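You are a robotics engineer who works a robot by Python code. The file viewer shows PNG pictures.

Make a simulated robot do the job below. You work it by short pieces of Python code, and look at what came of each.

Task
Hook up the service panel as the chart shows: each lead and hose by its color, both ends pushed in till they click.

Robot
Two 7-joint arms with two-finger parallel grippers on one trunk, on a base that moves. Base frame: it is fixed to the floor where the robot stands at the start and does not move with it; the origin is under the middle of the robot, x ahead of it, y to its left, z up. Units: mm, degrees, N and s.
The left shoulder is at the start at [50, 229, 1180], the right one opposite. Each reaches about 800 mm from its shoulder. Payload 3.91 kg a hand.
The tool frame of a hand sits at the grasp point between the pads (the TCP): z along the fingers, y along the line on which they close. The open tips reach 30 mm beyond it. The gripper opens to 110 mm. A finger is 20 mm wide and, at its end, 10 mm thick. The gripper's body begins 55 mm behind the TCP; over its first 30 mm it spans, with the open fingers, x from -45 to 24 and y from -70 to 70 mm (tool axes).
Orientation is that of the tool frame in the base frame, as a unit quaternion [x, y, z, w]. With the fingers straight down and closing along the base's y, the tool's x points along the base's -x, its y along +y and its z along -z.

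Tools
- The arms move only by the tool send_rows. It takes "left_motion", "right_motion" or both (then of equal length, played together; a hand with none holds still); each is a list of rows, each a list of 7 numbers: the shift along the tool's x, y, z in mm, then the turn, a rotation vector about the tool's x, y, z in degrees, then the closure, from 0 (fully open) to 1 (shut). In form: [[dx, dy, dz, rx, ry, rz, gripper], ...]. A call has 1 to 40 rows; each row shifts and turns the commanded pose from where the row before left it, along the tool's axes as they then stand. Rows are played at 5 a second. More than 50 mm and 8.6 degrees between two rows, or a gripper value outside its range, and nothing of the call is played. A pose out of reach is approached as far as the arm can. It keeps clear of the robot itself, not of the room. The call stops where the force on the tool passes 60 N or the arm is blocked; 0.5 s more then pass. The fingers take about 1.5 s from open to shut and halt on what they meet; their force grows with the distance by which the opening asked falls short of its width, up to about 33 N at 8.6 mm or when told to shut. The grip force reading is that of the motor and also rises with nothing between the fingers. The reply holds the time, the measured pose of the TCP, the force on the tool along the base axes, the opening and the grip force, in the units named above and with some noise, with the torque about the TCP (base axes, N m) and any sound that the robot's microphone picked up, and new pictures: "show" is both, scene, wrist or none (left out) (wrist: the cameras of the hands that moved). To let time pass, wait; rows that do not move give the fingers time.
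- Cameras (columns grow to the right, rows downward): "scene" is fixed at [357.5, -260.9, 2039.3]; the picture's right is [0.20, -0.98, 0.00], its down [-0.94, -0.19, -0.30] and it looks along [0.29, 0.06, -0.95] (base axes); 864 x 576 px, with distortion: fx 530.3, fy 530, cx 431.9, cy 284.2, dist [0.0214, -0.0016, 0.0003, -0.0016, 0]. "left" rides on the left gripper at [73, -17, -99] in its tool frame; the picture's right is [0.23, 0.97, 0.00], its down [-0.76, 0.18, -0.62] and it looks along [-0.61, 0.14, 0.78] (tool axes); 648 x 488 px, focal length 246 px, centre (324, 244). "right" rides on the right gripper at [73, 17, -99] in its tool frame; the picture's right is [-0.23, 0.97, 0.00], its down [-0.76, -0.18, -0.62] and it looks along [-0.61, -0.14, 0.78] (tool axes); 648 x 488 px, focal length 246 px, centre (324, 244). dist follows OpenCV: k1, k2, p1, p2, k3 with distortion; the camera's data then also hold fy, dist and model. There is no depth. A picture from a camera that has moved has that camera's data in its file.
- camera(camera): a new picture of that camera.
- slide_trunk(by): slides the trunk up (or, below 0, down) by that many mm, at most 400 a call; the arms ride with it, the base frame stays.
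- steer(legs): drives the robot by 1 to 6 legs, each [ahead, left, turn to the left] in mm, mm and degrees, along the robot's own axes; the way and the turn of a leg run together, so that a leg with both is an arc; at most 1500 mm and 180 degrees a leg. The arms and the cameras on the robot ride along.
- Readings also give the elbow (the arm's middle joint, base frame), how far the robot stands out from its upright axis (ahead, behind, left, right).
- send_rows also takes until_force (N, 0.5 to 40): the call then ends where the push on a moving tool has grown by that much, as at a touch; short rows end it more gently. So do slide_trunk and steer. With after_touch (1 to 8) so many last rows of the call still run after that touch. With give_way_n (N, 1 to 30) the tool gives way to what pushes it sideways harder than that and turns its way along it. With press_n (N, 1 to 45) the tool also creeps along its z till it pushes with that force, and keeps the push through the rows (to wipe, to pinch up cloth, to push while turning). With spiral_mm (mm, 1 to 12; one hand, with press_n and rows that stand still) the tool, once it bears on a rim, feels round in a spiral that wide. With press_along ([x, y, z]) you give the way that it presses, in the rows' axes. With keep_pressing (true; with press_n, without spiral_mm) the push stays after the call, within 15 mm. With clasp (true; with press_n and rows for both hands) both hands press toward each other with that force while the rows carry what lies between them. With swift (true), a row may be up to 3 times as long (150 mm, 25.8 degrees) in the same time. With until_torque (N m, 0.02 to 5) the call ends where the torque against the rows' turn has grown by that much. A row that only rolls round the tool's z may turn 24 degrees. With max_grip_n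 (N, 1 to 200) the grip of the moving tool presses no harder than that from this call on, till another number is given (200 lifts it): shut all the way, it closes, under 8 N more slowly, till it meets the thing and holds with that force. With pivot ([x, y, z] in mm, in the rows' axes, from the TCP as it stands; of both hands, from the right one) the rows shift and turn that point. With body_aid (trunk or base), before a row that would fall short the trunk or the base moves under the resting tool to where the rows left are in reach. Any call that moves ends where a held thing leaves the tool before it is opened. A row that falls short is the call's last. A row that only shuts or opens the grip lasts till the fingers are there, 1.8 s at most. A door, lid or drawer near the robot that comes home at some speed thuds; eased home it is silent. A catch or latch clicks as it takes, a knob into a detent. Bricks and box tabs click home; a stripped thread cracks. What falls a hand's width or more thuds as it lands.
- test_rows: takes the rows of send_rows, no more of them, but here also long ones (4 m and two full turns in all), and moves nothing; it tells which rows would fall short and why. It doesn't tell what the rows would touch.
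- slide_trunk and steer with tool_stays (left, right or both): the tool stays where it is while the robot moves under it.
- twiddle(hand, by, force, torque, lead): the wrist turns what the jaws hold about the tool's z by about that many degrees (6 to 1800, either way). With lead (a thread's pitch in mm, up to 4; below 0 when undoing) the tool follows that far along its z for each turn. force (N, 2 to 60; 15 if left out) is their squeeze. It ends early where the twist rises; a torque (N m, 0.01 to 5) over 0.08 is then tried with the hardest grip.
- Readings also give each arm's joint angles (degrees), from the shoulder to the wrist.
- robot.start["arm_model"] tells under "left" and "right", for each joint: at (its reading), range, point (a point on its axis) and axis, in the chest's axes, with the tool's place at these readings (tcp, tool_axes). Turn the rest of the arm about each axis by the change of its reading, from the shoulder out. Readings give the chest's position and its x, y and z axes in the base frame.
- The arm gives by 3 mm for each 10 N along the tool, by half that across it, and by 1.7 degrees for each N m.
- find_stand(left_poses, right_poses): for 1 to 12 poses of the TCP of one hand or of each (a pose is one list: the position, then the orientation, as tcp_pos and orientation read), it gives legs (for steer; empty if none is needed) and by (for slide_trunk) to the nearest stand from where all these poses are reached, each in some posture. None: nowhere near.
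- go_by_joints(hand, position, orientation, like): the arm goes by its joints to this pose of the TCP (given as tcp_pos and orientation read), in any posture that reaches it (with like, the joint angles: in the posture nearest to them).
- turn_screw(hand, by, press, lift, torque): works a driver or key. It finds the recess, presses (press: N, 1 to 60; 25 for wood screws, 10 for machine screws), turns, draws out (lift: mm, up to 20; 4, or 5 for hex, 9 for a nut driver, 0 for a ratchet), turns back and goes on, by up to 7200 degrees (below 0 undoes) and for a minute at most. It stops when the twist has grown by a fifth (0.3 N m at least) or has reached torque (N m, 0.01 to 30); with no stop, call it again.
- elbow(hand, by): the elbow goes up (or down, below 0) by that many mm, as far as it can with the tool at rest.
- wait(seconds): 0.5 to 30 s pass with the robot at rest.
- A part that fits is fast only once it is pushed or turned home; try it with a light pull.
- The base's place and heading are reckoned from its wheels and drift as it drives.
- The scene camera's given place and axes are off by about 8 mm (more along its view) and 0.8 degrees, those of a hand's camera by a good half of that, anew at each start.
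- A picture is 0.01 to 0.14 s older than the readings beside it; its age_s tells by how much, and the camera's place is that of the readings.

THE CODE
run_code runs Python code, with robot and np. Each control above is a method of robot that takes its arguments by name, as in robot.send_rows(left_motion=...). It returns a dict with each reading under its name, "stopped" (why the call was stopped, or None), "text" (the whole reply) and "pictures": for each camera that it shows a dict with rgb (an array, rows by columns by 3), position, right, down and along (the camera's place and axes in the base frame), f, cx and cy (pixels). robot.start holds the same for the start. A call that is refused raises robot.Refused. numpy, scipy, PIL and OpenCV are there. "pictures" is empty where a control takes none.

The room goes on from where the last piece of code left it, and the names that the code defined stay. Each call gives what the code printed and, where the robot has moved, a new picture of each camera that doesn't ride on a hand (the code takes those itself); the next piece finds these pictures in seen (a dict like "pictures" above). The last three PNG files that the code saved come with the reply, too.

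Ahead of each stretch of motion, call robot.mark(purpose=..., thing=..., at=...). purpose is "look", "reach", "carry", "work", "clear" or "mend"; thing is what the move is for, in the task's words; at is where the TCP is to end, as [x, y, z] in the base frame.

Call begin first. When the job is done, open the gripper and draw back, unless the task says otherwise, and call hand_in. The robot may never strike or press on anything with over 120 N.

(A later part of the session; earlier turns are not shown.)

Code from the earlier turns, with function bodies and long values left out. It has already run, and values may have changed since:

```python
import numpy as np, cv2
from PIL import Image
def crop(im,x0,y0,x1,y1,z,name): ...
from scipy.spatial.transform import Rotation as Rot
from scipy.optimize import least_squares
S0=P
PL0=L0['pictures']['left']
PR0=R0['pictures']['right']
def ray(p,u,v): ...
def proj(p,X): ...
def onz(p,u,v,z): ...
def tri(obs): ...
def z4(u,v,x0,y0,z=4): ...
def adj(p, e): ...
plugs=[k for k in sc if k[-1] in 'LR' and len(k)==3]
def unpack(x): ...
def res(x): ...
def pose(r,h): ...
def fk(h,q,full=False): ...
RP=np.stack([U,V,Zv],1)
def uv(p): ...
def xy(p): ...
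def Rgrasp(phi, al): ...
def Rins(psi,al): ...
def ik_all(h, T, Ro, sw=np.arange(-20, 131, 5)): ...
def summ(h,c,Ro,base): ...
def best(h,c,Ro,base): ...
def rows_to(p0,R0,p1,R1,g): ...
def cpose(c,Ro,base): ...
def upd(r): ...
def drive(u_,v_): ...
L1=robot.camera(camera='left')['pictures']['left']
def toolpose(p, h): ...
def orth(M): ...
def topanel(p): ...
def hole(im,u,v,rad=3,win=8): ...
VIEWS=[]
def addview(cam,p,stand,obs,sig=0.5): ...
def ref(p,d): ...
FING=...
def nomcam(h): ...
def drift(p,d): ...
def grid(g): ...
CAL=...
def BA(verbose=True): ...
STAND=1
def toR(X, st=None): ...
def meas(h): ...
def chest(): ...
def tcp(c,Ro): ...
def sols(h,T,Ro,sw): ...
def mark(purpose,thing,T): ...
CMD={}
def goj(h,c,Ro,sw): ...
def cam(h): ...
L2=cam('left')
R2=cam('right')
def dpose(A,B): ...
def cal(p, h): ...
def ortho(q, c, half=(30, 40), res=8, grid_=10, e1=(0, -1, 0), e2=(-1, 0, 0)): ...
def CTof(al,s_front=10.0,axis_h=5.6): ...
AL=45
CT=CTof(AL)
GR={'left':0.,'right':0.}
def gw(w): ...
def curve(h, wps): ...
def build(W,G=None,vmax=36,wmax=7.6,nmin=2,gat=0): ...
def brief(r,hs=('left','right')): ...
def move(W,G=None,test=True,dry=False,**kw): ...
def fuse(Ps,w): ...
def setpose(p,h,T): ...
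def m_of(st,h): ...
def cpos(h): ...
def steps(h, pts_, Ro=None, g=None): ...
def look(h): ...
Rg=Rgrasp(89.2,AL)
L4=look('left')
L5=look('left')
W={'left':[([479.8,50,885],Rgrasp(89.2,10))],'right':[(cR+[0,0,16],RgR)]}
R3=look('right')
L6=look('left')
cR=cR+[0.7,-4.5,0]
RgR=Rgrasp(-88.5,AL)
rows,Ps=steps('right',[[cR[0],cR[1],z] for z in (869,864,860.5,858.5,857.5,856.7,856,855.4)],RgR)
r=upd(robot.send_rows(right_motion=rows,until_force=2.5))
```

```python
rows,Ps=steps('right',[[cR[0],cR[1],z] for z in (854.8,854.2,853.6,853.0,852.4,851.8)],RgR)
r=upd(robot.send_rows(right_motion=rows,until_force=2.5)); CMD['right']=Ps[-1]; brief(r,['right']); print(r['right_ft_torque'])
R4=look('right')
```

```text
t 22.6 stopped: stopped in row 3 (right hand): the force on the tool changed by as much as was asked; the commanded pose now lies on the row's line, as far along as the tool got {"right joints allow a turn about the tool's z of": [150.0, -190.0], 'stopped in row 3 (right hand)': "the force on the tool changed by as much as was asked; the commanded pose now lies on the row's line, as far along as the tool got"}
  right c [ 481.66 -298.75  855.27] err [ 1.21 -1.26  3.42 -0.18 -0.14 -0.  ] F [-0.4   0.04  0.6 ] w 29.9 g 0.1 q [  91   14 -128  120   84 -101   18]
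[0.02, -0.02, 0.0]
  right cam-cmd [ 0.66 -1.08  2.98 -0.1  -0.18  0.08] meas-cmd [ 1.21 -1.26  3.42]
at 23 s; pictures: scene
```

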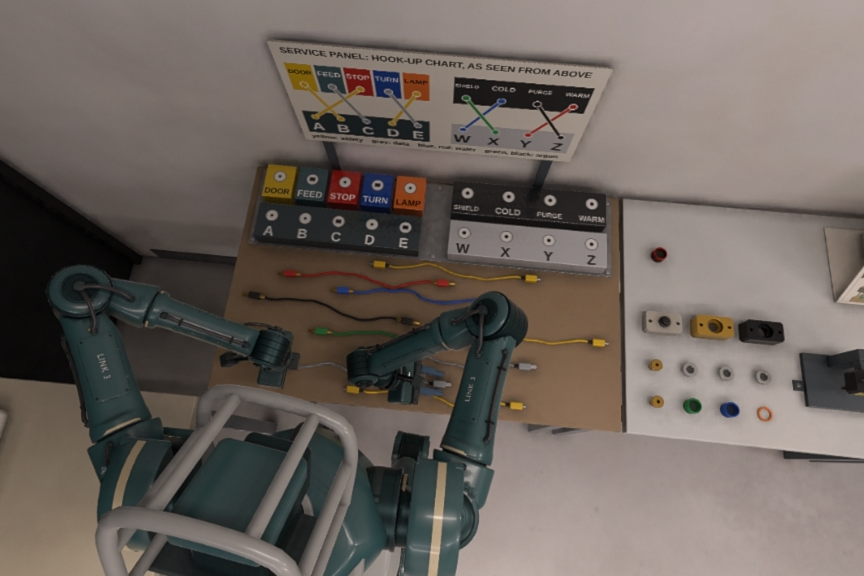

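```python
CMD['right']=(tcp([cR[0],cR[1],855.35],RgR),RgR)
rows,Ps=steps('right',[[cR[0],cR[1],856.6]]*2,RgR,[gw(26),1.0])
r=upd(robot.send_rows(right_motion=rows)); CMD['right']=Ps[-1]; GR['right']=1.0; brief(r,['right'])
R5=look('right')
import inspect
_ls=least_squares
ZP=857.0
def BA(verbose=True):
    stands=sorted({v['stand'] for v in VIEWS if v['stand']>=0}); nv=len(VIEWS)
    x0=np.r_[CAL['scene'],CAL['left'],CAL['right'],CAL['g'],CAL['fg'],CAL['cc'],CAL.get('df',np.zeros(2)),np.concatenate([CAL['dr'].get(k,np.zeros(3)) for k in stands]),np.concatenate([CAL['P'][k] for k in plugs]),np.concatenate([CAL['ve'].get(i,np.zeros(6)) for i in range(nv)])]
    def un(x):
        C=dict(scene=x[:6],left=x[6:12],right=x[12:18],g=x[18:30],fg=x[30:33],cc=x[33:35],df=x[35:37]); i=37
        C['dr']={k:x[i+3*j:i+3*j+3] for j,k in enumerate(stands)}; i+=3*len(stands)
        C['P']={k:x[i+3*j:i+3*j+3] for j,k in enumerate(plugs)}; i+=3*len(plugs)
        C['ve']={j:x[i+6*j:i+6*j+6] for j in range(nv)}; return C
    def rs(x,rep=False):
        C=un(x); G=grid(C['g']); G.update(C['P']); r=[]; df=dict(scene=0,left=C['df'][0],right=C['df'][1])
        for j,v in enumerate(VIEWS):
            q=adj(v['p'],C[v['cam']]+C['ve'][j]); q['f']=q['f']+df[v['cam']]
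            if v['stand']>=0: q=drift(q,C['dr'][v['stand']])
            ks=list(v['obs']); e=np.atleast_2d(proj(q,np.array([G[k] for k in ks])))+C['cc']-np.array([v['obs'][k][0] for k in ks])
            r.append((e/np.array([v['obs'][k][1] for k in ks])[:,None]).ravel()); r.append(C['ve'][j]/([.6,.6,.6,.07,.07,.07] if v['stand']>=0 else .001))
            if rep and j>=nv-rep: print(j,v['cam'],'rms %.2f'%np.sqrt((e**2).mean()),C['ve'][j],{k:np.round(a,1).tolist() for k,a in zip(ks,e) if np.abs(a).max()>1.0})
        for h in FING:
            q=adj(nomcam(h),C[h]); q['f']+=df[h]; X=np.array([np.array(a)+np.sign(a)*C['fg'] for a,b in FING[h]])
            e=proj(q,X)+C['cc']-np.array([b for a,b in FING[h]]); r.append(e.ravel()/0.5)
            if rep: print(h,'fingers',e.ravel())
        r+= [C['df']/DFS,C['fg']/[.7,.5,.7],(C['cc']+.25)/.3,C['scene']/[5,5,8,.5,.5,.5],C['left']/[2.5,2.5,4,.3,.3,.3],C['right']/[2.5,2.5,4,.3,.3,.3]]
        for k in stands: r.append(C['dr'][k]/([.01,.01,.001] if k==0 else [8,8,.6]))
        zs_=np.array([C['P'][k][2] for k in plugs]); r.append((zs_-zs_.mean())/0.5); r.append([(zs_.mean()-ZP)/0.3])
        return np.concatenate(r)
    o=least_squares(rs,x0,loss='soft_l1',f_scale=2.,max_nfev=15); CAL.update(un(o.x))
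    if verbose:
        rs(o.x,verbose if verbose is not True else nv); print('cost',o.cost)
        for k in('scene','left','right','g','dr','fg','cc','df'): print(k,CAL[k])
        print('plug z',np.mean([CAL['P'][k][2] for k in plugs]))
def cal(p,h):
    q=adj(topanel(p),CAL[h]); q['cx']=q['cx']+CAL['cc'][0]; q['cy']=q['cy']+CAL['cc'][1]
    if h!='scene': q['f']=q['f']+CAL['df'][0 if h=='left' else 1]
    return q
DFS=1.5; BA(); 
Image.fromarray(np.hstack([ortho(cal(L5,'left'),[479.8,67.7,857],half=(20,35),res=9),ortho(cal(R5,'right'),[cR[0],cR[1],857],half=(20,35),res=9)])).save('b.png')
```

```text
t 23.2 stopped: None {"right joints allow a turn about the tool's z of": [150.0, -190.0]}
  right c [ 480.39 -297.16  857.35] err [-0.13  0.29  0.72 -0.1  -0.16  0.18] F [ 0.18 -0.22  0.4 ] w 13.9 g 33.1 q [  91   14 -127  120   84 -101   18]
  right cam-cmd [ 0.81  1.41 -0.3  -0.03 -0.31  0.16] meas-cmd [-0.13  0.29  0.72]
0 scene rms 0.14 [ 0. -0. -0.  0. -0. -0.] {}
1 left rms 0.34 [ 0.34 -0.68 -0.27  0.05 -0.02  0.04] {}
2 right rms 0.38 [-0.02  0.8   0.23 -0.12  0.01  0.03] {}
3 left rms 0.43 [ 0.78 -0.3   0.71 -0.02  0.05  0.01] {'bkR': [1.6, -0.4], 'rdR': [1.1, -1.1]}
4 right rms 0.69 [-1.02 -0.56 -0.23  0.06 -0.09  0.06] {'grR': [3.0, -1.1], 'y2L': [-1.1, -1.2], 'blL': [-2.2, -0.4]}
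5 left rms 0.15 [-0.04  0.    0.1  -0.   -0.01  0.  ] {}
6 right rms 0.42 [-0.3  -0.06 -0.13  0.03  0.03 -0.12] {'rdR': [-1.2, -0.0]}
7 left rms 0.10 [ 0.55 -0.05 -0.    0.    0.02  0.  ] {}
left fingers [-0.09  0.66 -0.59  0.05  0.08 -0.6   0.22 -0.5   0.03  0.23 -0.09 -0.08 -0.22  0.48]
right fingers [-0.26 -0.48  0.49  0.17  0.02  0.27 -0.05 -1.07 -0.05  0.33 -0.02 -0.3   0.55  0.85]
cost 74.85109830984021
scene [ 0.66 -4.2  -6.98  0.59 -0.22 -0.39]
left [-1.79 -2.8   8.87  0.05 -0.06 -0.03]
right [ 3.08 -1.61  2.58  0.    0.15 -0.25]
g [833.06 137.99   0.19  79.93 459.44  99.69 104.79 892.8  892.62 892.38 891.92 104.77]
dr {0: array([-0.,  0., -0.]), 1: array([ 0.97, -0.66,  0.03])}
fg [-0.76  0.73  0.73]
cc [-0.23 -0.15]
df [0.16 0.74]
plug z 857.1520425646096
at 23 s; pictures: scene, b.png
```

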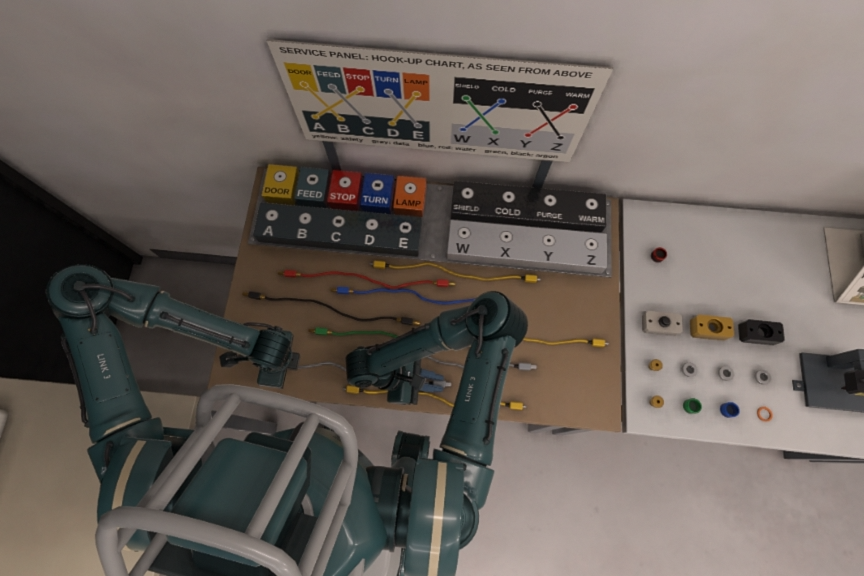

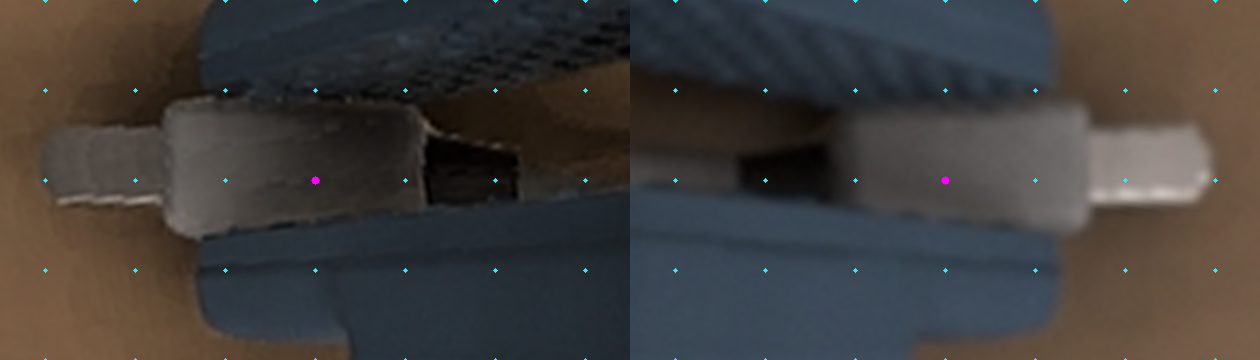

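```python
def sock(k): return toR(grid(CAL['g'])[k])
TIP=29.5
A0=0.2
cF=sock('FEED')+[0,0,TIP+40]; cC=sock('C')
W={'left':[([505,45,945],Rgrasp(103,-5),.25),([740,50,995],Rgrasp(160,-35),.68),(cF,Rins(180+A0,AL),1)],
   'right':[([500,-268,925],Rgrasp(-98,15),.25),([690,-185,995],Rgrasp(-155,-30),.68),([835,-135,975],Rins(180+A0,AL),1)]}
mark('carry','grey lead to FEED and C',tcp(cF,Rins(180,AL)))
r=move(W)
L7=look('left'); R7=look('right')
Image.fromarray(np.hstack([L7['rgb'],R7['rgb']])).save('a.png')
```

```text
t 28.5 stopped: None {"left joints allow a turn about the tool's z of": [240.0, -180.0], "right joints allow a turn about the tool's z of": [150.0, -270.0]}
  left c [937.12  57.95 961.26] err [-0.23 -0.97 -0.9   0.13 -0.12 -0.14] F [ 0.08 -1.12  0.2 ] w 13.9 g 32.6 q [  92   22 -107   62   60  -46   60]
  right c [ 834.99 -133.78  975.47] err [-0.05  0.97  0.42  0.27 -0.13  0.42] F [ 0.22  0.18 -0.9 ] w 13.9 g 33.4 q [  92   18 -102   86   47  -66   82]
  left cam-cmd [-0.71 -1.44 -0.83  0.32 -0.31 -0.04] meas-cmd [-0.23 -0.97 -0.9 ]
  right cam-cmd [-0.3   1.06  0.37  0.18 -0.23  0.35] meas-cmd [-0.05  0.97  0.42]
at 28 s; pictures: scene, a.png
```

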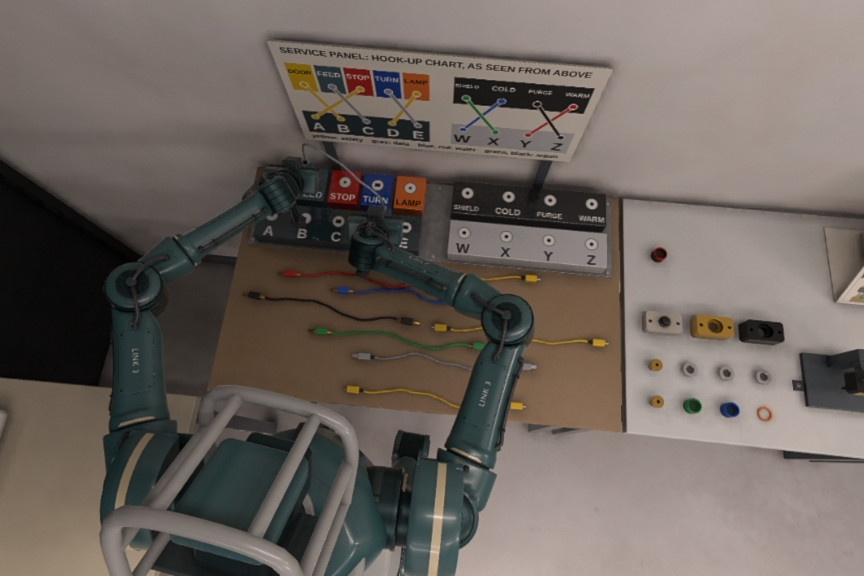

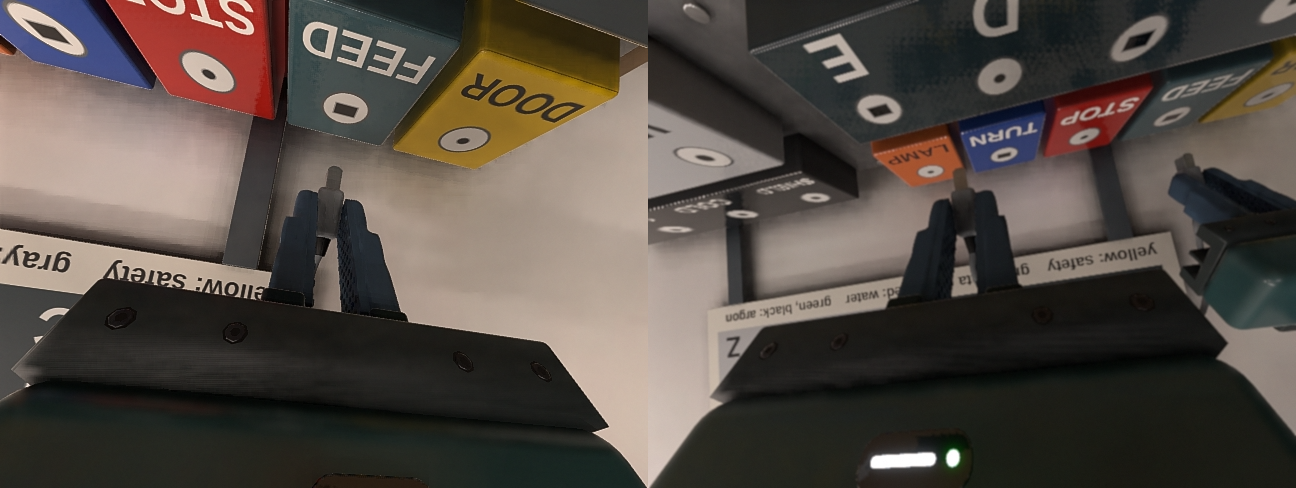

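```python
def hole2(q,X,rad=3.5):
    # dark hole centre, found in the picture rectified to the socket's face; returns point on that plane
    res=8; im=ortho(q,X,half=(14,14),res=res,grid_=0).astype(np.float32).mean(2); n=im.shape[0]
    yy,xx=np.mgrid[:n,:n]; a=(xx+.5)/res-14; b=(yy+.5)/res-14; rr=np.hypot(a,b)
    G=cv2.GaussianBlur(im,(0,0),4); i=np.argmin(np.where(rr<rad,G,999)); lo=G.flat[i]; hi=np.percentile(im[rr<12],75)
    _,lab=cv2.connectedComponents((im<lo+.5*(hi-lo)).astype(np.uint8)); m=lab==lab.flat[i]
    return X+[-b[m].mean(),-a[m].mean(),0],m.sum()/res**2,(np.ptp(b[m]),np.ptp(a[m]))
def addsock(h,p,ks,stand=None):
    q=cal(p,h); obs={}
    for k in ks:
        X,ar,sz=hole2(q,sock(k)); print('  ',k,X-sock(k),'area %.0f'%ar,np.round(sz,1))
        if 12<ar<130: obs[k]=(*proj(q,X),0.3)
    addview(h,p,STAND if stand is None else stand,obs)
addsock('left',L7,['FEED','DOOR','STOP','TURN']); addsock('right',R7,['E','D','C','W','LAMP','TURN','STOP','SHIELD','COLD'])
BA(2)
ims=[ortho(cal(L7,'left'),sock(k),half=(18,18),res=10,grid_=5) for k in('FEED','STOP')]+[ortho(cal(R7,'right'),sock(k),half=(18,18),res=10,grid_=5) for k in('C','E')]
Image.fromarray(np.hstack(ims)).save('a.png')
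Image.fromarray(np.hstack([cv2.resize(L7['rgb'][80:240,290:390],None,fx=5,fy=5,interpolation=cv2.INTER_CUBIC),cv2.resize(R7['rgb'][110:270,480:648],None,fx=5,fy=5,interpolation=cv2.INTER_CUBIC)])).save('b.png')
```

```text
FEED [3.38 0.78 0.  ] area 131 [ 9.6 13.9]
   DOOR [3.31 1.98 0.  ] area 40 [7.  7.1]
   STOP [ 3.4 -0.4  0. ] area 38 [6.9 7. ]
   TURN [ 3.49 -1.53  0.  ] area 130 [ 9.8 13.8]
   E [ 4.49 -0.52  0.  ] area 119 [ 9.1 13.2]
   D [4.27 0.44 0.  ] area 36 [6.6 6.8]
   C [4.03 1.43 0.  ] area 115 [ 9. 13.]
   W [ 5.45 -3.24  0.  ] area 67 [9.2 9.2]
   LAMP [ 6.29 -0.5   0.  ] area 50 [8.2 7.4]
   TURN [6.03 0.49 0.  ] area 122 [ 9.5 13.9]
   STOP [5.7  1.73 0.  ] area 45 [7.9 7.4]
   SHIELD [ 8.07 -3.55  0.  ] area 114 [12.  12.4]
   COLD [ 8.42 -5.97  0.  ] area 131 [12.  14.9]
8 left rms 0.08 [ 0.04 -0.73 -0.2   0.1  -0.02  0.02] {}
9 right rms 0.14 [-0.35 -0.64 -0.82  0.2  -0.09  0.05] {}
left fingers [-0.11  0.7  -0.62  0.17  0.02 -0.58  0.12 -0.43 -0.14  0.23  0.01 -0.03 -0.18  0.6 ]
right fingers [ 0.01 -0.39  0.77  0.27 -0.08  0.31 -0.12 -0.99  0.11  0.36 -0.03 -0.2   0.57  0.96]
cost 88.11020335036537
scene [ 0.65 -4.17 -7.14  0.63 -0.23 -0.41]
left [-1.83 -3.06  8.71  0.04 -0.06 -0.04]
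right [ 3.09 -1.78  2.18  0.02  0.11 -0.22]
g [833.34 138.19   0.2   79.96 459.55  99.75 104.85 893.07 892.95 892.69 892.16 104.86]
dr {0: array([-0.,  0.,  0.]), 1: array([ 0.47, -0.76,  0.03])}
fg [-0.71  0.85  0.95]
cc [-0.32 -0.33]
df [0.19 0.78]
plug z 857.1673830394152
at 28 s; pictures: a.png, b.png
```

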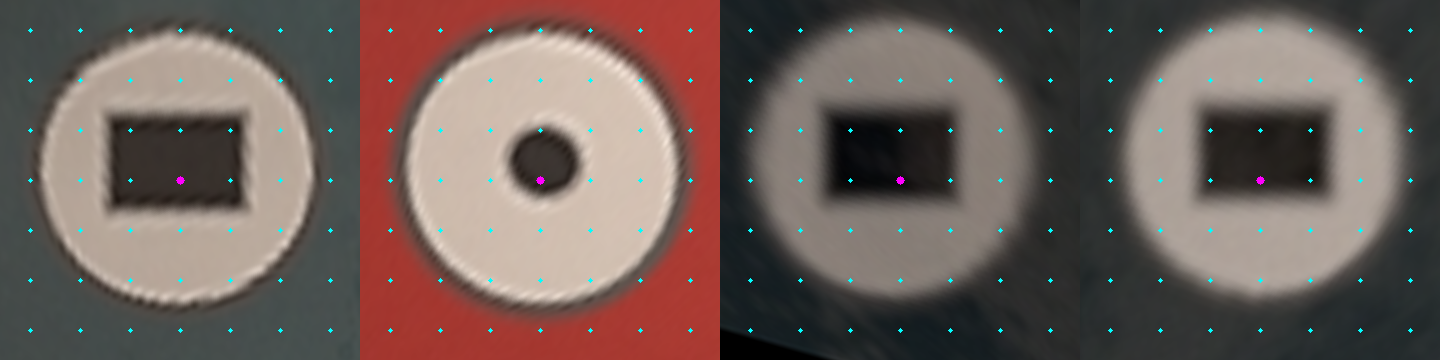

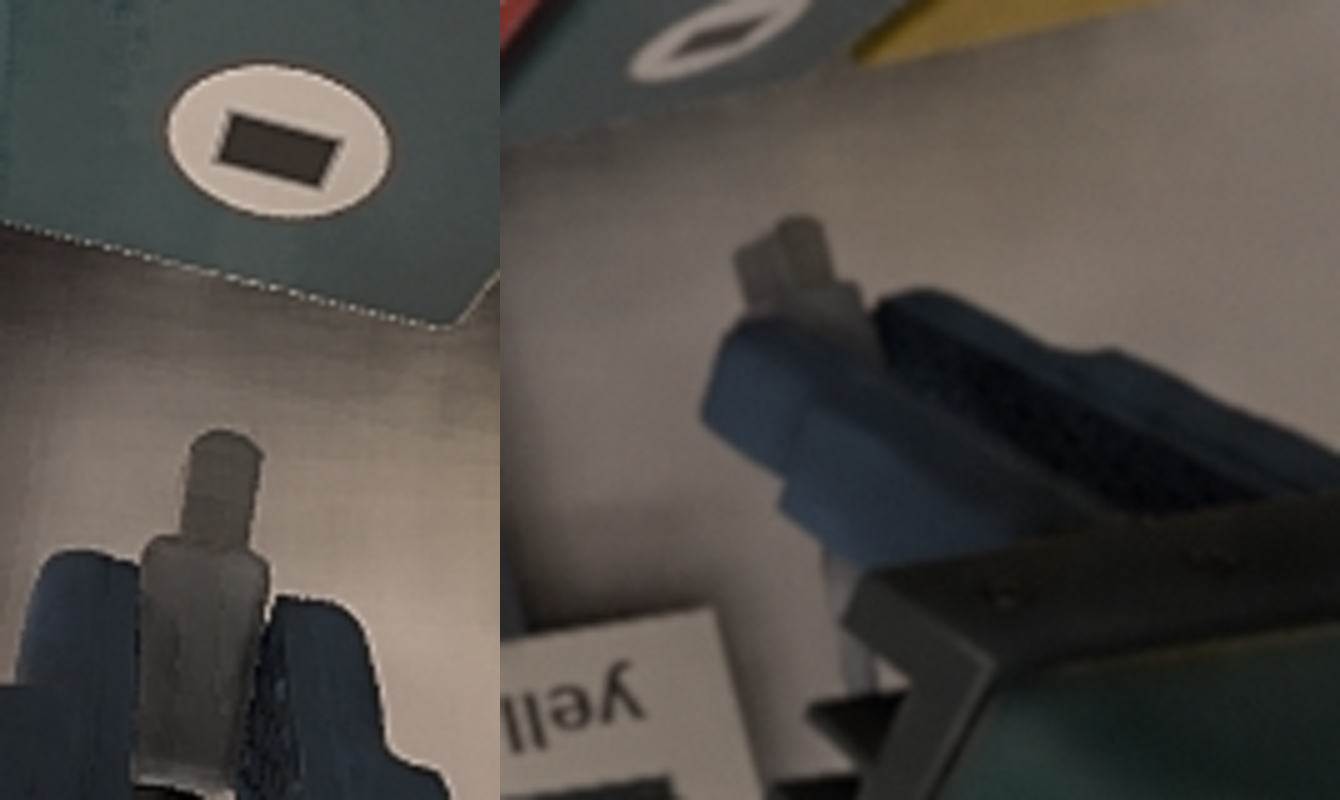

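```python
q=cal(R7,'right'); cL=cpos('left'); d=cL-[0,0,20]-q['position']; az=np.degrees(np.arctan2(d[1],d[0])); print('az',az,'el',np.degrees(np.arcsin(d[2]/np.linalg.norm(d))))
e1=np.array([np.sin(np.radians(az)),-np.cos(np.radians(az)),0])
a=ortho(q,cL-[0,0,10],half=(30,25),res=10,grid_=5,e1=e1,e2=(0,0,-1))
b=ortho(cal(L7,'left'),cL-[0,0,10],half=(30,25),res=10,grid_=5,e1=(0,-1,0),e2=(0,0,-1))
g_=lambda im:np.clip(255*(im/255.)**0.7*1.2,0,255).astype(np.uint8)
Image.fromarray(g_(np.hstack([a,b]))).save('a.png')
ims=[]
for p,h,k,st in((PL0,'left','g1R',0),(PL0,'left','g2L',0),(PL0,'left','g1L',0),(PR0,'right','g1L',0),(PR0,'right','g2R',0),(PL0,'left','y2L',0),(L1,'left','y3L',1),(L1,'left','blL',1)):
    q=cal(p,h); X=toR(CAL['P'][k],st); d=X-q['position']; print(k,'view slope u,v',d[:2]/-d[2])
    ims.append(ortho(q,X,half=(20,35),res=5,grid_=10))
Image.fromarray(np.vstack([np.hstack(ims[:4]),np.hstack(ims[4:])])).save('b.png')
```

```text
az 35.492987658030735 el -12.777526076489432
g1R view slope u,v [ 0.18 -0.85]
g2L view slope u,v [ 0.3  -0.41]
g1L view slope u,v [0.18 0.09]
g1L view slope u,v [0.56 0.73]
g2R view slope u,v [ 0.7  -0.61]
y2L view slope u,v [ 0.52 -0.83]
y3L view slope u,v [ 0.38 -0.28]
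blL view slope u,v [ 0.2  -0.07]
at 28 s; pictures: a.png, b.png
```

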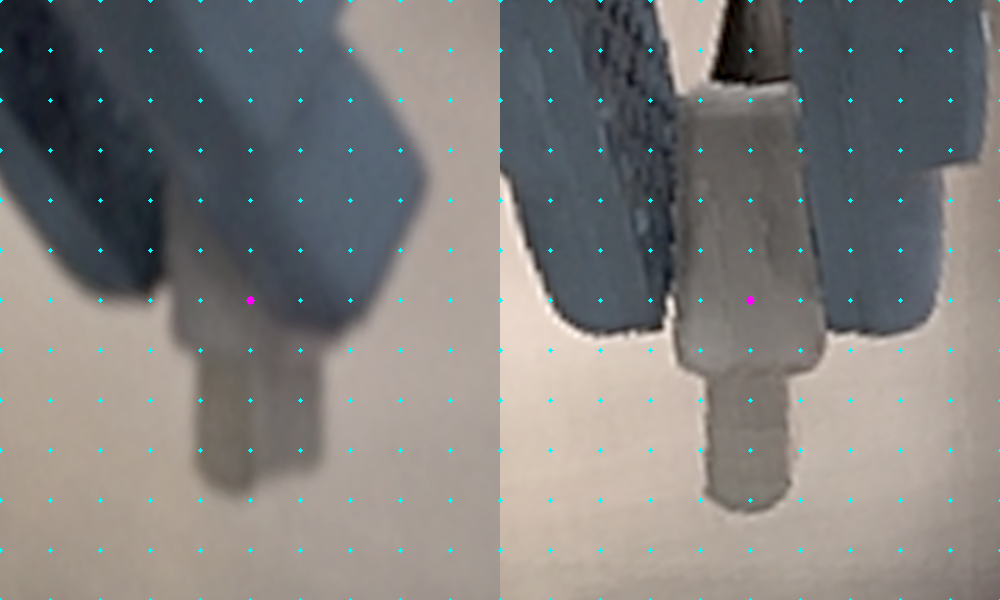

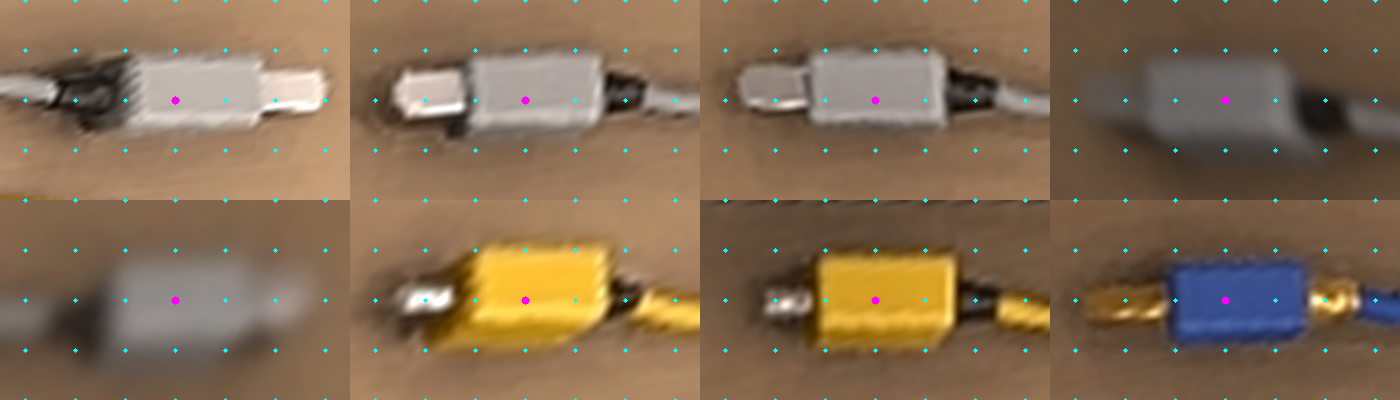

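```python
S=adj(topanel(S0),CAL['scene']); qR=cal(R7,'right'); qL=cal(L7,'left')
print('chart BL',tri([(S,*z4(203,436,255,30)),(qR,522.5,232.5)]))
print('chart BR',tri([(S,*z4(1260,524,255,30)),(qR,60,311)]))
for u_ in(1000,1020,1040):
    print(u_,[ (lambda o,d:o+d*(u_-o[0])/d[0])(*ray(S,*z4(*p,255,30))) for p in((48,42),(1432,155),(203,436),(1260,524))])
def onplane(q,u,v,ax,val):
    o,d=ray(q,u,v); return o+d*(val-o[ax])/d[ax]
q=adj(nomcam('left'),CAL['left'])
for p in[(12,372),(608,427),(102,279),(546,343),(30,385),(595,430)]: print(p,onplane(q,*p,0,24),onplane(q,*p,2,-55))
crop(g_(R7['rgb']),400,120,648,400,3.5,'a.png')
```

```text
chart BL (array([ 981.9 ,   58.42, 1000.23]), [array([-0.,  0.]), array([-0.1,  0. ])])
chart BR (array([ 986.26, -539.34, 1000.94]), [array([-0.1, -0.3]), array([-0.8, -0.1])])
1000 [array([1000.  ,   65.97, 1278.37]), array([1000.  , -545.15, 1280.36]), array([1000.  ,   68.19,  971.28]), array([1000.  , -545.03,  977.78])]
1020 [array([1020.  ,   76.83, 1255.44]), array([1020.  , -552.51, 1257.49]), array([1020.  ,   79.12,  939.2 ]), array([1020.  , -552.38,  945.89])]
1040 [array([1040.  ,   87.69, 1232.51]), array([1040.  , -559.86, 1234.63]), array([1040.  ,   90.05,  907.12]), array([1040.  , -559.73,  914.  ])]
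(12, 372) [ 24.   -53.52 -74.13] [-30.09 -95.51 -55.  ]
(608, 427) [ 24.    51.94 -74.23] [-30.67 135.83 -55.  ]
(102, 279) [ 24.   -53.48 -55.91] [ 22.79 -54.42 -55.  ]
(546, 343) [ 24.    52.26 -55.94] [ 22.76  54.18 -55.  ]
(30, 385) [ 24.   -50.08 -75.56] [-39.78 -94.78 -55.  ]
(595, 430) [ 24.    47.92 -74.97] [-35.53 134.04 -55.  ]
at 28 s; pictures: a.png
```

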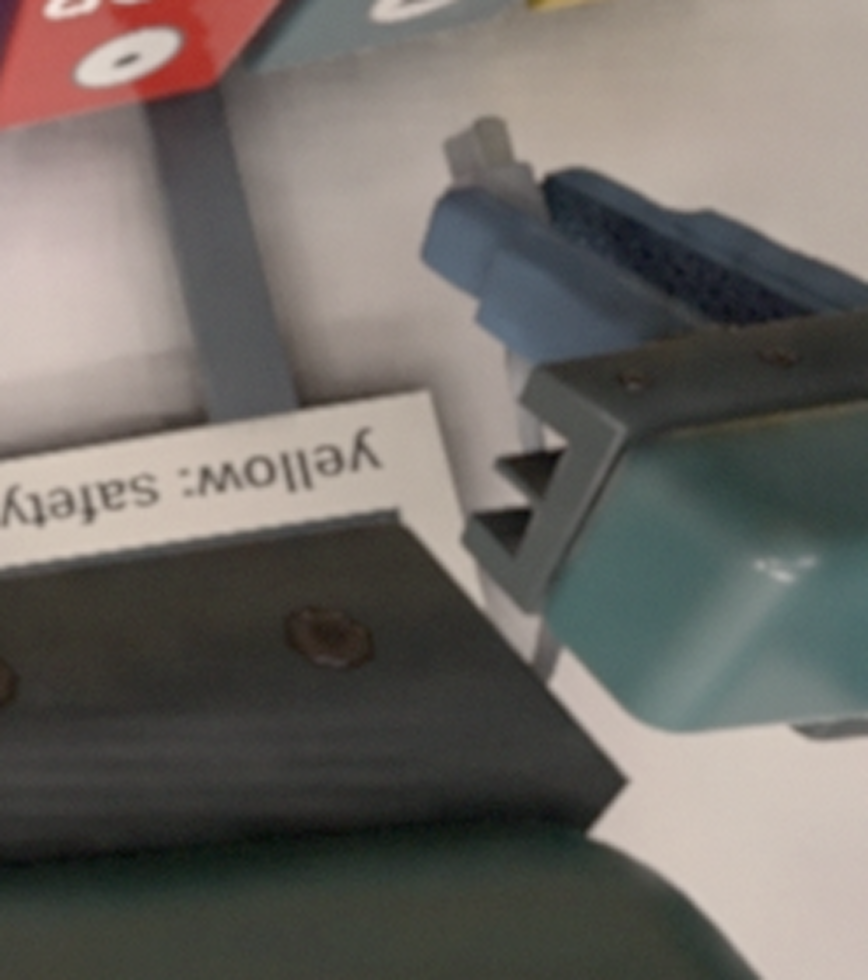

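```python
g2=lambda im:np.clip(255*(im/255.)**0.55,0,255).astype(np.uint8)
def half(im,x0,x1): return cv2.resize(g2(im)[60:420,x0:x1],None,fx=2,fy=2,interpolation=cv2.INTER_CUBIC)
Image.fromarray(np.hstack([half(R2['rgb'],368,648),half(R3['rgb'],368,648)])).save('a.png')
Image.fromarray(np.hstack([half(L2['rgb'],0,280),half(L6['rgb'],0,280)])).save('b.png')
for n,p,h in(('R2',R2,'right'),('R3',R3,'right'),('L2',L2,'left'),('L6',L6,'left')): print(n,cal(p,h)['position'])
print('wall foot',onz(S,150,256,0),onz(S,232,264,0))
```

```text
R2 [ 463.43 -343.24 1092.71]
R3 [ 458.25 -257.44 1014.43]
L2 [ 466.54   39.81 1093.46]
L6 [ 462.64  100.48 1014.7 ]
wall foot [990.88 933.47   0.  ] [990.38 594.42   0.  ]
at 28 s; pictures: a.png, b.png
```

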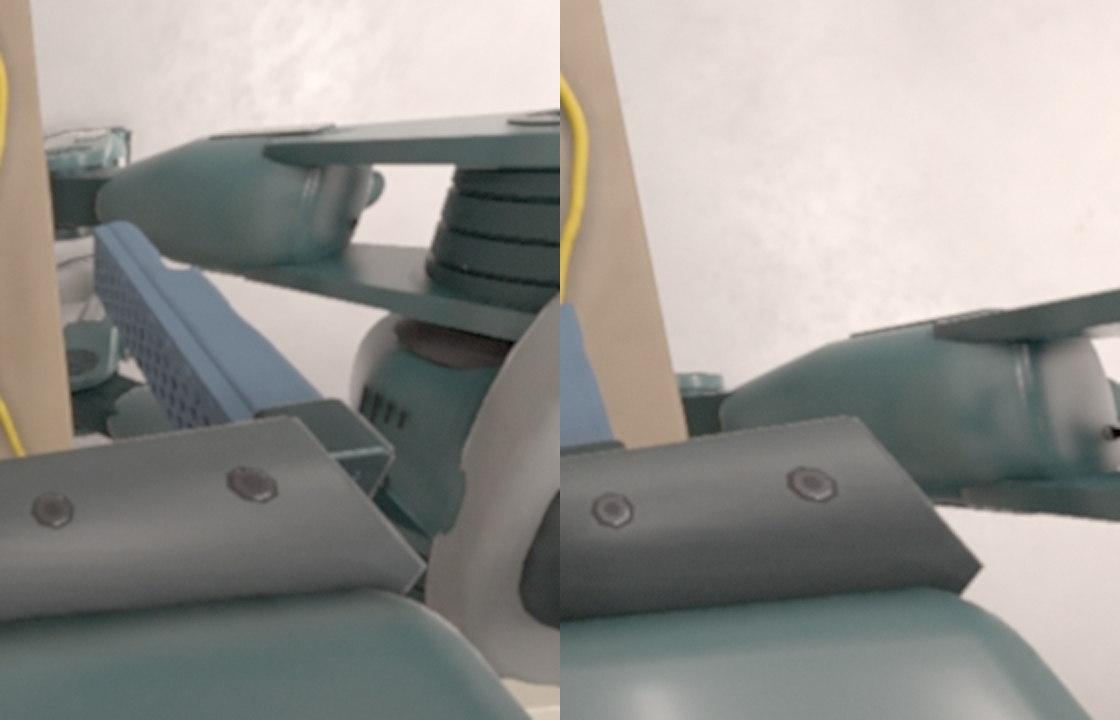

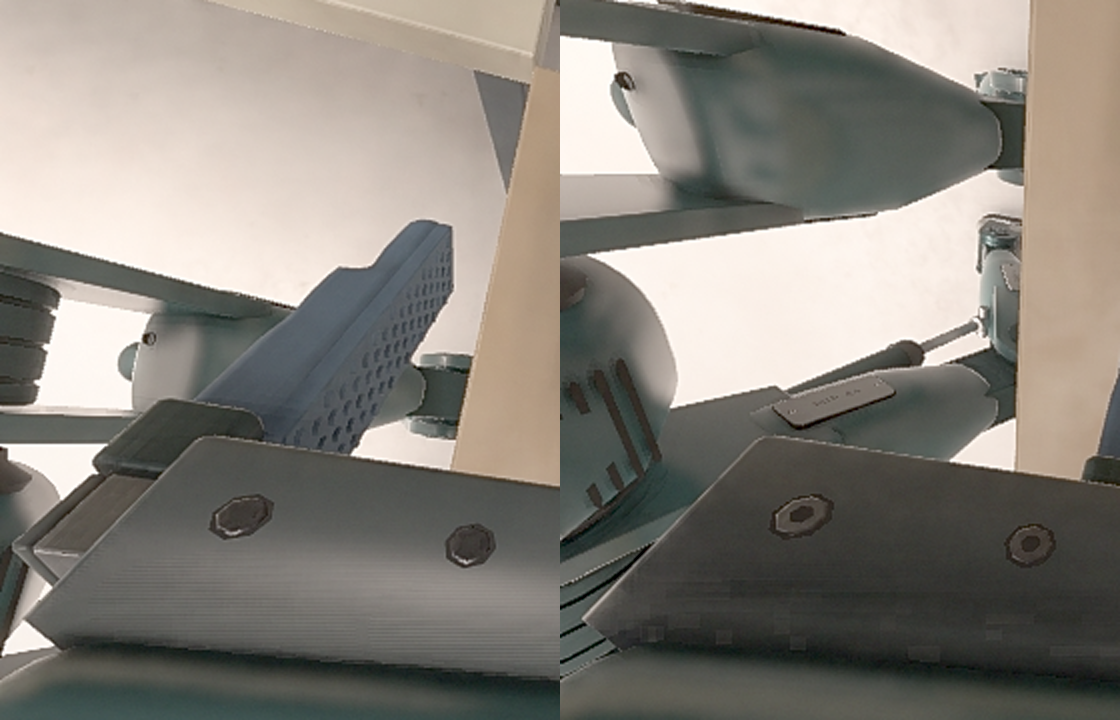

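```python
def hp(u,v,x0): return z4(u,v,x0,60,2)
cL2,cL6,cR2,cR3=cal(L2,'left'),cal(L6,'left'),cal(R2,'right'),cal(R3,'right')
print('ring',tri([(cL2,*hp(149,339,0)),(cL6,*hp(66,80,0))]))
print('thigh end L',tri([(cL2,*hp(425,385,0)),(cL6,*hp(440,135,0))]))
print('thigh end R',tri([(cR2,*hp(97,200,368)),(cR3,*hp(160,410,368))]))
print('plate tip R',tri([(cR2,*hp(266,150,368)),(cR3,*hp(375,328,368))]))
print('cover front R',tri([(cR2,*hp(212,134,368)),(cR3,*hp(292,335,368))]))
for n,q,p in(('pelvis L6',cL6,hp(118,370,0)),('pelvis R2',cR2,hp(352,375,368)),('belly R2',cR2,hp(430,560,368)),('belly R2',cR2,hp(463,470,368))):
    print(n,[onplane(q,*p,1,v_) for v_ in(-160,-100,-40)])
print('thigh R seen from L6',[onplane(cL6,*hp(*p,0),1,-100-125) for p in((335,430),(436,400))])
print('edge',onz(cL2,*hp(455,465,0),850),onz(cR2,*hp(70,440,368),850),chest()[0])
```

```text
ring (array([172.8 ,  46.68, 702.7 ]), [array([-0., -0.]), array([0.1, 0. ])])
thigh end L (array([332.78,  48.49, 608.87]), [array([0.3, 0.1]), array([-0.4, -0.2])])
thigh end R (array([ 331.69, -246.09,  606.75]), [array([0.3, 0. ]), array([-0.4, -0. ])])
plate tip R (array([ 247.68, -276.87,  712.96]), [array([0.1, 0. ]), array([-0.2, -0. ])])
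cover front R (array([ 249.04, -285.45,  641.8 ]), [array([0.5, 0.1]), array([-0.7, -0.1])])
pelvis L6 [array([ 117.93, -160.  ,  670.26]), array([ 197.33, -100.  ,  749.6 ]), array([276.73, -40.  , 828.94])]
pelvis R2 [array([ 252.02, -160.  ,  824.41]), array([ 182.8 , -100.  ,  736.56]), array([113.57, -40.  , 648.7 ])]
belly R2 [array([ 312.33, -160.  ,  951.71]), array([ 262.86, -100.  ,  905.54]), array([213.38, -40.  , 859.37])]
belly R2 [array([ 265.69, -160.  ,  909.2 ]), array([ 200.94, -100.  ,  849.11]), array([136.19, -40.  , 789.02])]
thigh R seen from L6 [array([ 247.68, -225.  ,  626.78]), array([ 315.62, -225.  ,  554.52])]
edge [419.72  10.09 850.  ] [ 419.98 -162.33  850.  ] [ 196.15  -97.15 1179.8 ]
at 28 s; pictures: none, as the robot has not moved
```

```python
def drive(u_,v_,stay=None):
    global STAND
    c0,Rc0=chest(); hd=np.degrees(np.arctan2(Rc0[1,0],Rc0[0,0]))
    d=Rc0.T@np.array([u_-c0[0],v_-c0[1],0]); kw={} if stay is None else {'tool_stays':stay}
    r=upd(robot.steer(legs=[[float(d[0]),float(d[1]),0.]],**kw))
    CAL['dr'][STAND+1]=CAL['dr'][STAND].copy(); STAND+=1
    c1,Rc1=chest(); print('chest',c1,np.degrees(np.arctan2(Rc1[1,0],Rc1[0,0])),r['stopped'],r['t'])
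    for h in CMD: print(h,dpose(meas(h),CMD[h])); CMD[h]=meas(h)
    return r
for b_ in(280,290):
  for psi in(94,):
    print(b_,summ('left',sock('FEED')+[0,0,14]+Rins(psi,45)@(np.array([-5,0,22])-CT),Rins(psi,45),np.array([b_,-70,1180])))
mark('carry','grey lead to FEED and C',CMD['left'][0])
r=drive(290,-75,'both'); print(r['text'])
```

```text
280 
290  | fam-1 sw -20..115 best 20 [ 65  10 -17  27  65 -89 -87] | fam1 sw -20..130 best 20 [  65   10  -17   27 -115   89   93]
chest [ 263.81  -80.86 1178.8 ] 0.09780058314039056 stopped in leg 1: the robot was blocked (the scanner: something stands in the base's way); the commanded pose is now the measured one 32.9
left [-0.59 -0.63  0.8   0.11  0.24 -0.03]
right [-1.48 -0.18 -0.48  0.22 -0.02  0.27]
t: 32.9
left_tcp_pos: [902.4, 156.6, 981.2]
left_orientation: [-0.051, 0.923, 0.022, 0.38]
left_ft_force: [-0.4, -0.2, 0.4]
left_ft_torque: [0.02, 0.02, 0.0]
left_width: 13.9
left_gripper_force: 33.0
left_joint angles: [94.6, 28.6, -108.5, 84.1, 50.9, -53.9, 74.8]
left_elbow: [564.6, 343.3, 1192.9]
right_tcp_pos: [820.7, -46.9, 992.8]
right_orientation: [-0.053, 0.922, 0.024, 0.382]
right_ft_force: [0.1, -0.6, 0.2]
right_ft_torque: [-0.01, -0.01, 0.01]
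right_width: 13.9
right_gripper_force: 33.0
right_joint angles: [93.3, 24.6, -103.1, 104.4, 43.6, -73.6, 91.1]
right_elbow: [646.1, -353.9, 1191.4]
trunk travel left (down, up): [-398.0, 105.0]
robot x, y, heading: [271.7, -54.9, 6.4]
stands out: [679.0, 295.0, 432.0, 401.0]
chest position: [271.0, -51.9, 1178.8]
chest axes: [[0.994, 0.1097, 0.0], [-0.1097, 0.994, 0.0], [0.0, 0.0, 1.0]]
stops so far: 1
stopped in leg 1: the robot was blocked (the scanner: something stands in the base's way); the commanded pose is now the measured one
at 33 s; pictures: scene
```

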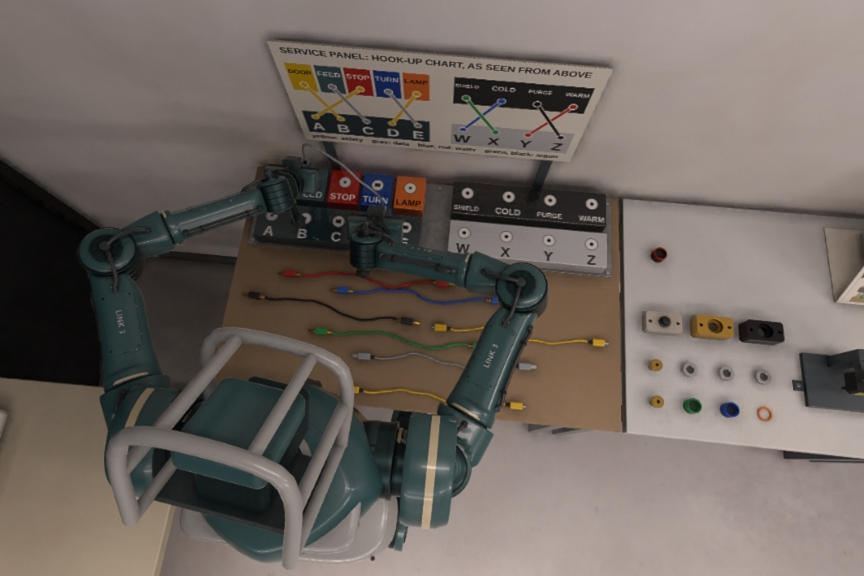

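```python
qP=cal(PR0,'right')
print('bench leg foot',onz(S,315,409,0),onz(S,315,402,0),onz(qP,*z4(862,130,0,0,2),0),onz(qP,*z4(862,152,0,0,2),0))
print('side table leg foot',onz(S,276,433,0),onz(S,277,420,0),onz(qP,*z4(925,42,0,0,2),0),onz(qP,*z4(925,64,0,0,2),0))
print('right legs',onz(S,529,431,0),onz(S,553,433,0))
print('side table corner',uv([374.67,291.26,799.43]))
def reach(h,c,Ro,b,hd):
    Rz=Rot.from_rotvec([0,0,np.radians(hd)]).as_matrix(); T=Rz.T@(tcp(c,Ro)-b)
    ss=[x for x in ik_all(h,T,Rz.T@Ro,np.arange(0,131,10)) if x[1][5]<0]
    if not ss: return None
    x=max(ss,key=lambda x:x[3]); return round(x[3]),x[0],np.round(x[1]).astype(int).tolist()
for hd in(-6,-10,-14):
    b=np.array([262,-85,1179.])
    print(hd,reach('left',sock('FEED')+[0,0,14],Rins(94,45),b,hd),reach('right',sock('C')+[0,0,14],Rins(268,45),b,hd))
print(robot.find_stand(left_poses=[[*map(float,xy(tcp(sock('FEED')+[0,0,14],Rins(94,45)))),*Rot.from_matrix(RP@Rins(94,45)).as_quat()]])['text'])
```

```text
bench leg foot [451.11 159.05   0.  ] [476.57 163.48   0.  ] [450.89 167.71   0.  ] [490.19 164.93   0.  ]
side table leg foot [351.36 287.51   0.  ] [397.69 292.93   0.  ] [349.48 291.53   0.  ] [383.33 291.59   0.  ]
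right legs [ 452.3  -645.54    0.  ] [ 454.33 -734.4     0.  ]
side table corner [403.93 249.09 799.43]
-6 (16, np.int64(0), [69, 13, 5, 18, 45, -91, -94]) (27, np.int64(90), [79, 4, -94, 49, 126, -53, -65])
-10 (33, np.int64(60), [67, 32, -52, 35, 103, -81, -84]) (19, np.int64(80), [76, -4, -86, 40, 118, -59, -68])
-14 (42, np.int64(80), [70, 43, -71, 44, 121, -73, -83]) (9, np.int64(80), [76, -14, -86, 27, 121, -63, -74])
legs: [[-75.0, 0.0, 0.0], [0.0, 0.0, -60.0]]
by: -100.0
at 33 s; pictures: scene
```

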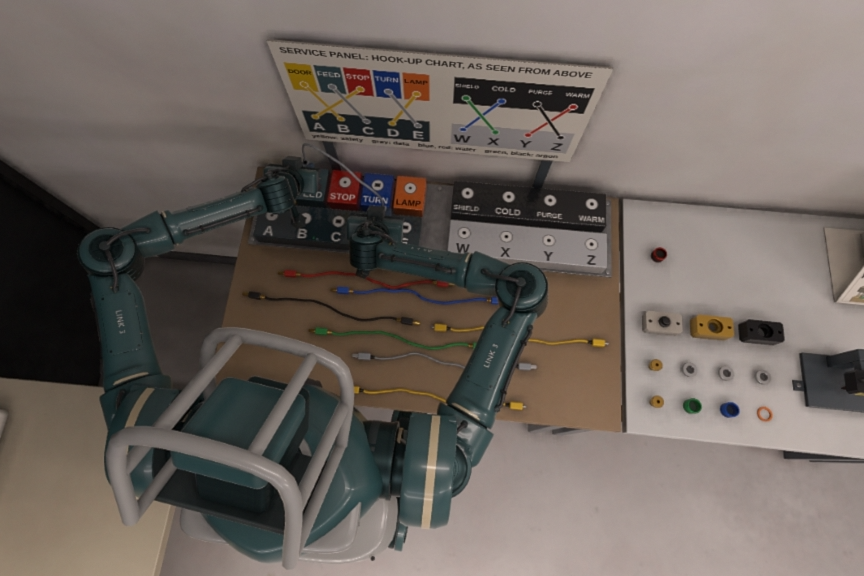

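```python
def drive(u_,v_,hd1=0.,stay=None):
    global STAND
    c0,Rc0=chest(); hd=np.degrees(np.arctan2(Rc0[1,0],Rc0[0,0])); dh=hd1-hd
    if abs(dh)<1.5: dh=0.
    Rm=Rot.from_rotvec([0,0,np.radians(hd+dh/2)]).as_matrix()
    d=Rm.T@np.array([u_-c0[0],v_-c0[1],0]); kw={} if stay is None else {'tool_stays':stay}
    old={h:meas(h) for h in CMD}
    r=upd(robot.steer(legs=[[float(d[0]),float(d[1]),float(dh)]],**kw))
    CAL['dr'][STAND+1]=CAL['dr'][STAND].copy(); STAND+=1
    c1,Rc1=chest(); print('chest',c1,np.degrees(np.arctan2(Rc1[1,0],Rc1[0,0])),r['stopped'],r['t'])
    for h in CMD:
        print(h,dpose(meas(h),CMD[h]),np.round(r[h+'_joint angles'])); CMD[h]=meas(h)
    return r
r=drive(263,-90,-10,'both')
cF=sock('FEED'); cC=sock('C')
W={'left':[(cF+[0,0,TIP+22],Rins(94,AL))],'right':[(cC+[0,-15,TIP+45],Rins(269,AL))]}
out=move(W,dry=True)
# clearance of the hand's body to chart and wall along the way
BODY=np.array([[x,y,z] for x in(-24,24) for y in(-54,54) for z in(-55,-100,-135)]+[[-45,y,z] for y in(-20,20) for z in(-55,-100)])
for T,Ro in out['left'][1][::2]:
    B=T+BODY@Ro.T; i=B[:,0].argmax(); print(B[i])
```

```text
chest [ 263.71  -91.01 1177.3 ] -9.94966710297099 None 35.2
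left [-0.22  1.63 -0.4  -0.08  0.15  0.21] [  97.   46. -111.   96.   48.  -56.   79.]
right [ 1.25  0.37  0.7   0.12 -0.01  0.3 ] [  92.   10. -102.   93.   46.  -69.   86.]
TEST 14 every row is in reach
[ 907.36   39.78 1051.55]
[ 910.68   84.08 1049.68]
[ 917.42   89.52 1046.77]
[ 933.38  129.49 1029.04]
[ 950.4   128.31 1026.11]
[ 966.68  123.16 1023.2 ]
[ 981.3   114.34 1020.32]
[ 988.92  107.49 1018.59]
at 35 s; pictures: scene
```

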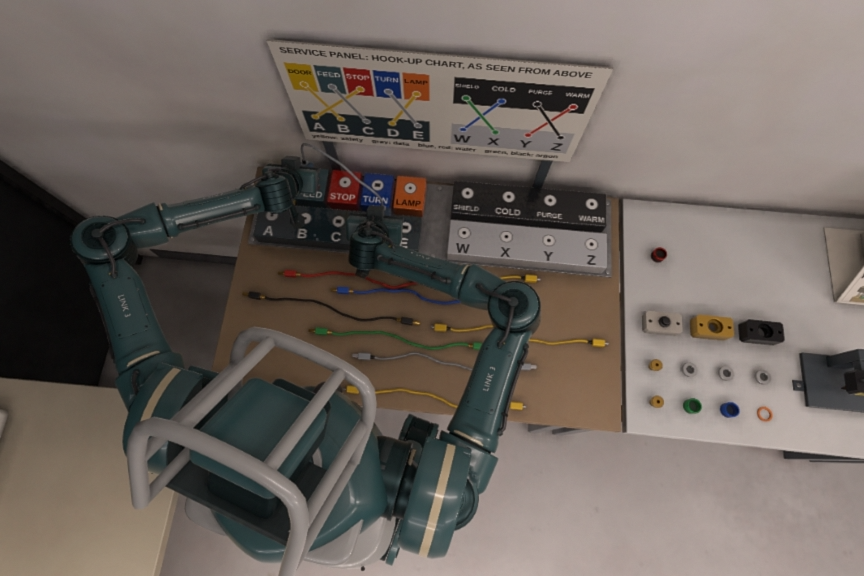

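```python
L8=look('left'); R8=look('right')
addsock('left',L8,['FEED','DOOR','STOP','TURN']); addsock('right',R8,['E','D','C','W','LAMP','TURN','STOP'])
BA(2)
a=cv2.resize(g2(S0['rgb'])[225:285,130:250],None,fx=6,fy=6,interpolation=cv2.INTER_CUBIC)
b=cv2.resize(g2(PL0['rgb'])[175:235,390:510],None,fx=6,fy=6,interpolation=cv2.INTER_CUBIC)
c_=cv2.resize(g2(L1['rgb'])[160:220,410:530],None,fx=6,fy=6,interpolation=cv2.INTER_CUBIC)
d_=cv2.resize(g2(L2['rgb'])[85:145,360:480],None,fx=6,fy=6,interpolation=cv2.INTER_CUBIC)
Image.fromarray(np.vstack([np.hstack([a,b]),np.hstack([c_,d_])])).save('a.png')
Image.fromarray(np.hstack([L8['rgb'],R8['rgb']])).save('b.png')
```

```text
left cam-cmd [ 0.08 -0.51 -0.18 -0.04  0.12 -0.24] meas-cmd [0. 0. 0.]
  right cam-cmd [-1.27  0.37  0.11  0.05 -0.07 -0.08] meas-cmd [0. 0. 0.]
   FEED [ 2.57 -0.36  0.  ] area 133 [ 9.8 13.9]
   DOOR [2.74 1.26 0.  ] area 40 [6.9 7.1]
   STOP [ 2.31 -1.67  0.  ] area 38 [6.9 7. ]
   TURN [ 2.15 -2.7   0.  ] area 130 [ 9.9 13.8]
   E [ 2.22 -1.77  0.  ] area 116 [ 9.  13.1]
   D [ 2.18 -1.    0.  ] area 36 [6.5 6.9]
   C [2.14 0.02 0.  ] area 116 [ 8.9 12.9]
   W [ 2.76 -3.58  0.  ] area 59 [8.8 8.5]
   LAMP [ 3.83 -1.74  0.  ] area 32 [6.6 6. ]
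   TURN [ 4.   -0.88  0.  ] area 103 [ 8.2 13.4]
   STOP [4.07 0.39 0.  ] area 33 [6.4 6.5]
10 left rms 0.10 [ 0.02 -0.54  0.22  0.02  0.01 -0.03] {}
11 right rms 0.05 [-0.04 -0.4  -0.11  0.02 -0.01 -0.01] {}
left fingers [-0.09  0.59 -0.58  0.05  0.01 -0.51  0.05 -0.39 -0.21  0.17  0.08  0.   -0.15  0.6 ]
right fingers [ 0.05 -0.49  0.83  0.16 -0.1   0.35 -0.18 -0.94  0.16  0.34 -0.11 -0.23  0.51  0.93]
cost 82.83583980997899
scene [ -0.53  -2.95 -10.29   0.72  -0.15  -0.45]
left [-1.71 -3.23  8.46 -0.12 -0.1  -0.11]
right [ 3.14 -1.86  1.98 -0.1   0.1  -0.25]
g [833.99 138.42   0.23  80.07 460.17  99.96 104.93 893.94 894.17 893.9  893.9  104.92]
dr {0: array([-0., -0., -0.]), 1: array([ 0.95, -0.75,  0.04]), 3: array([0.84, 0.31, 0.01])}
fg [-0.69  0.9   0.73]
cc [-0.32 -0.26]
df [-0.1   0.34]
plug z 857.3184466781516
at 35 s; pictures: a.png, b.png
```

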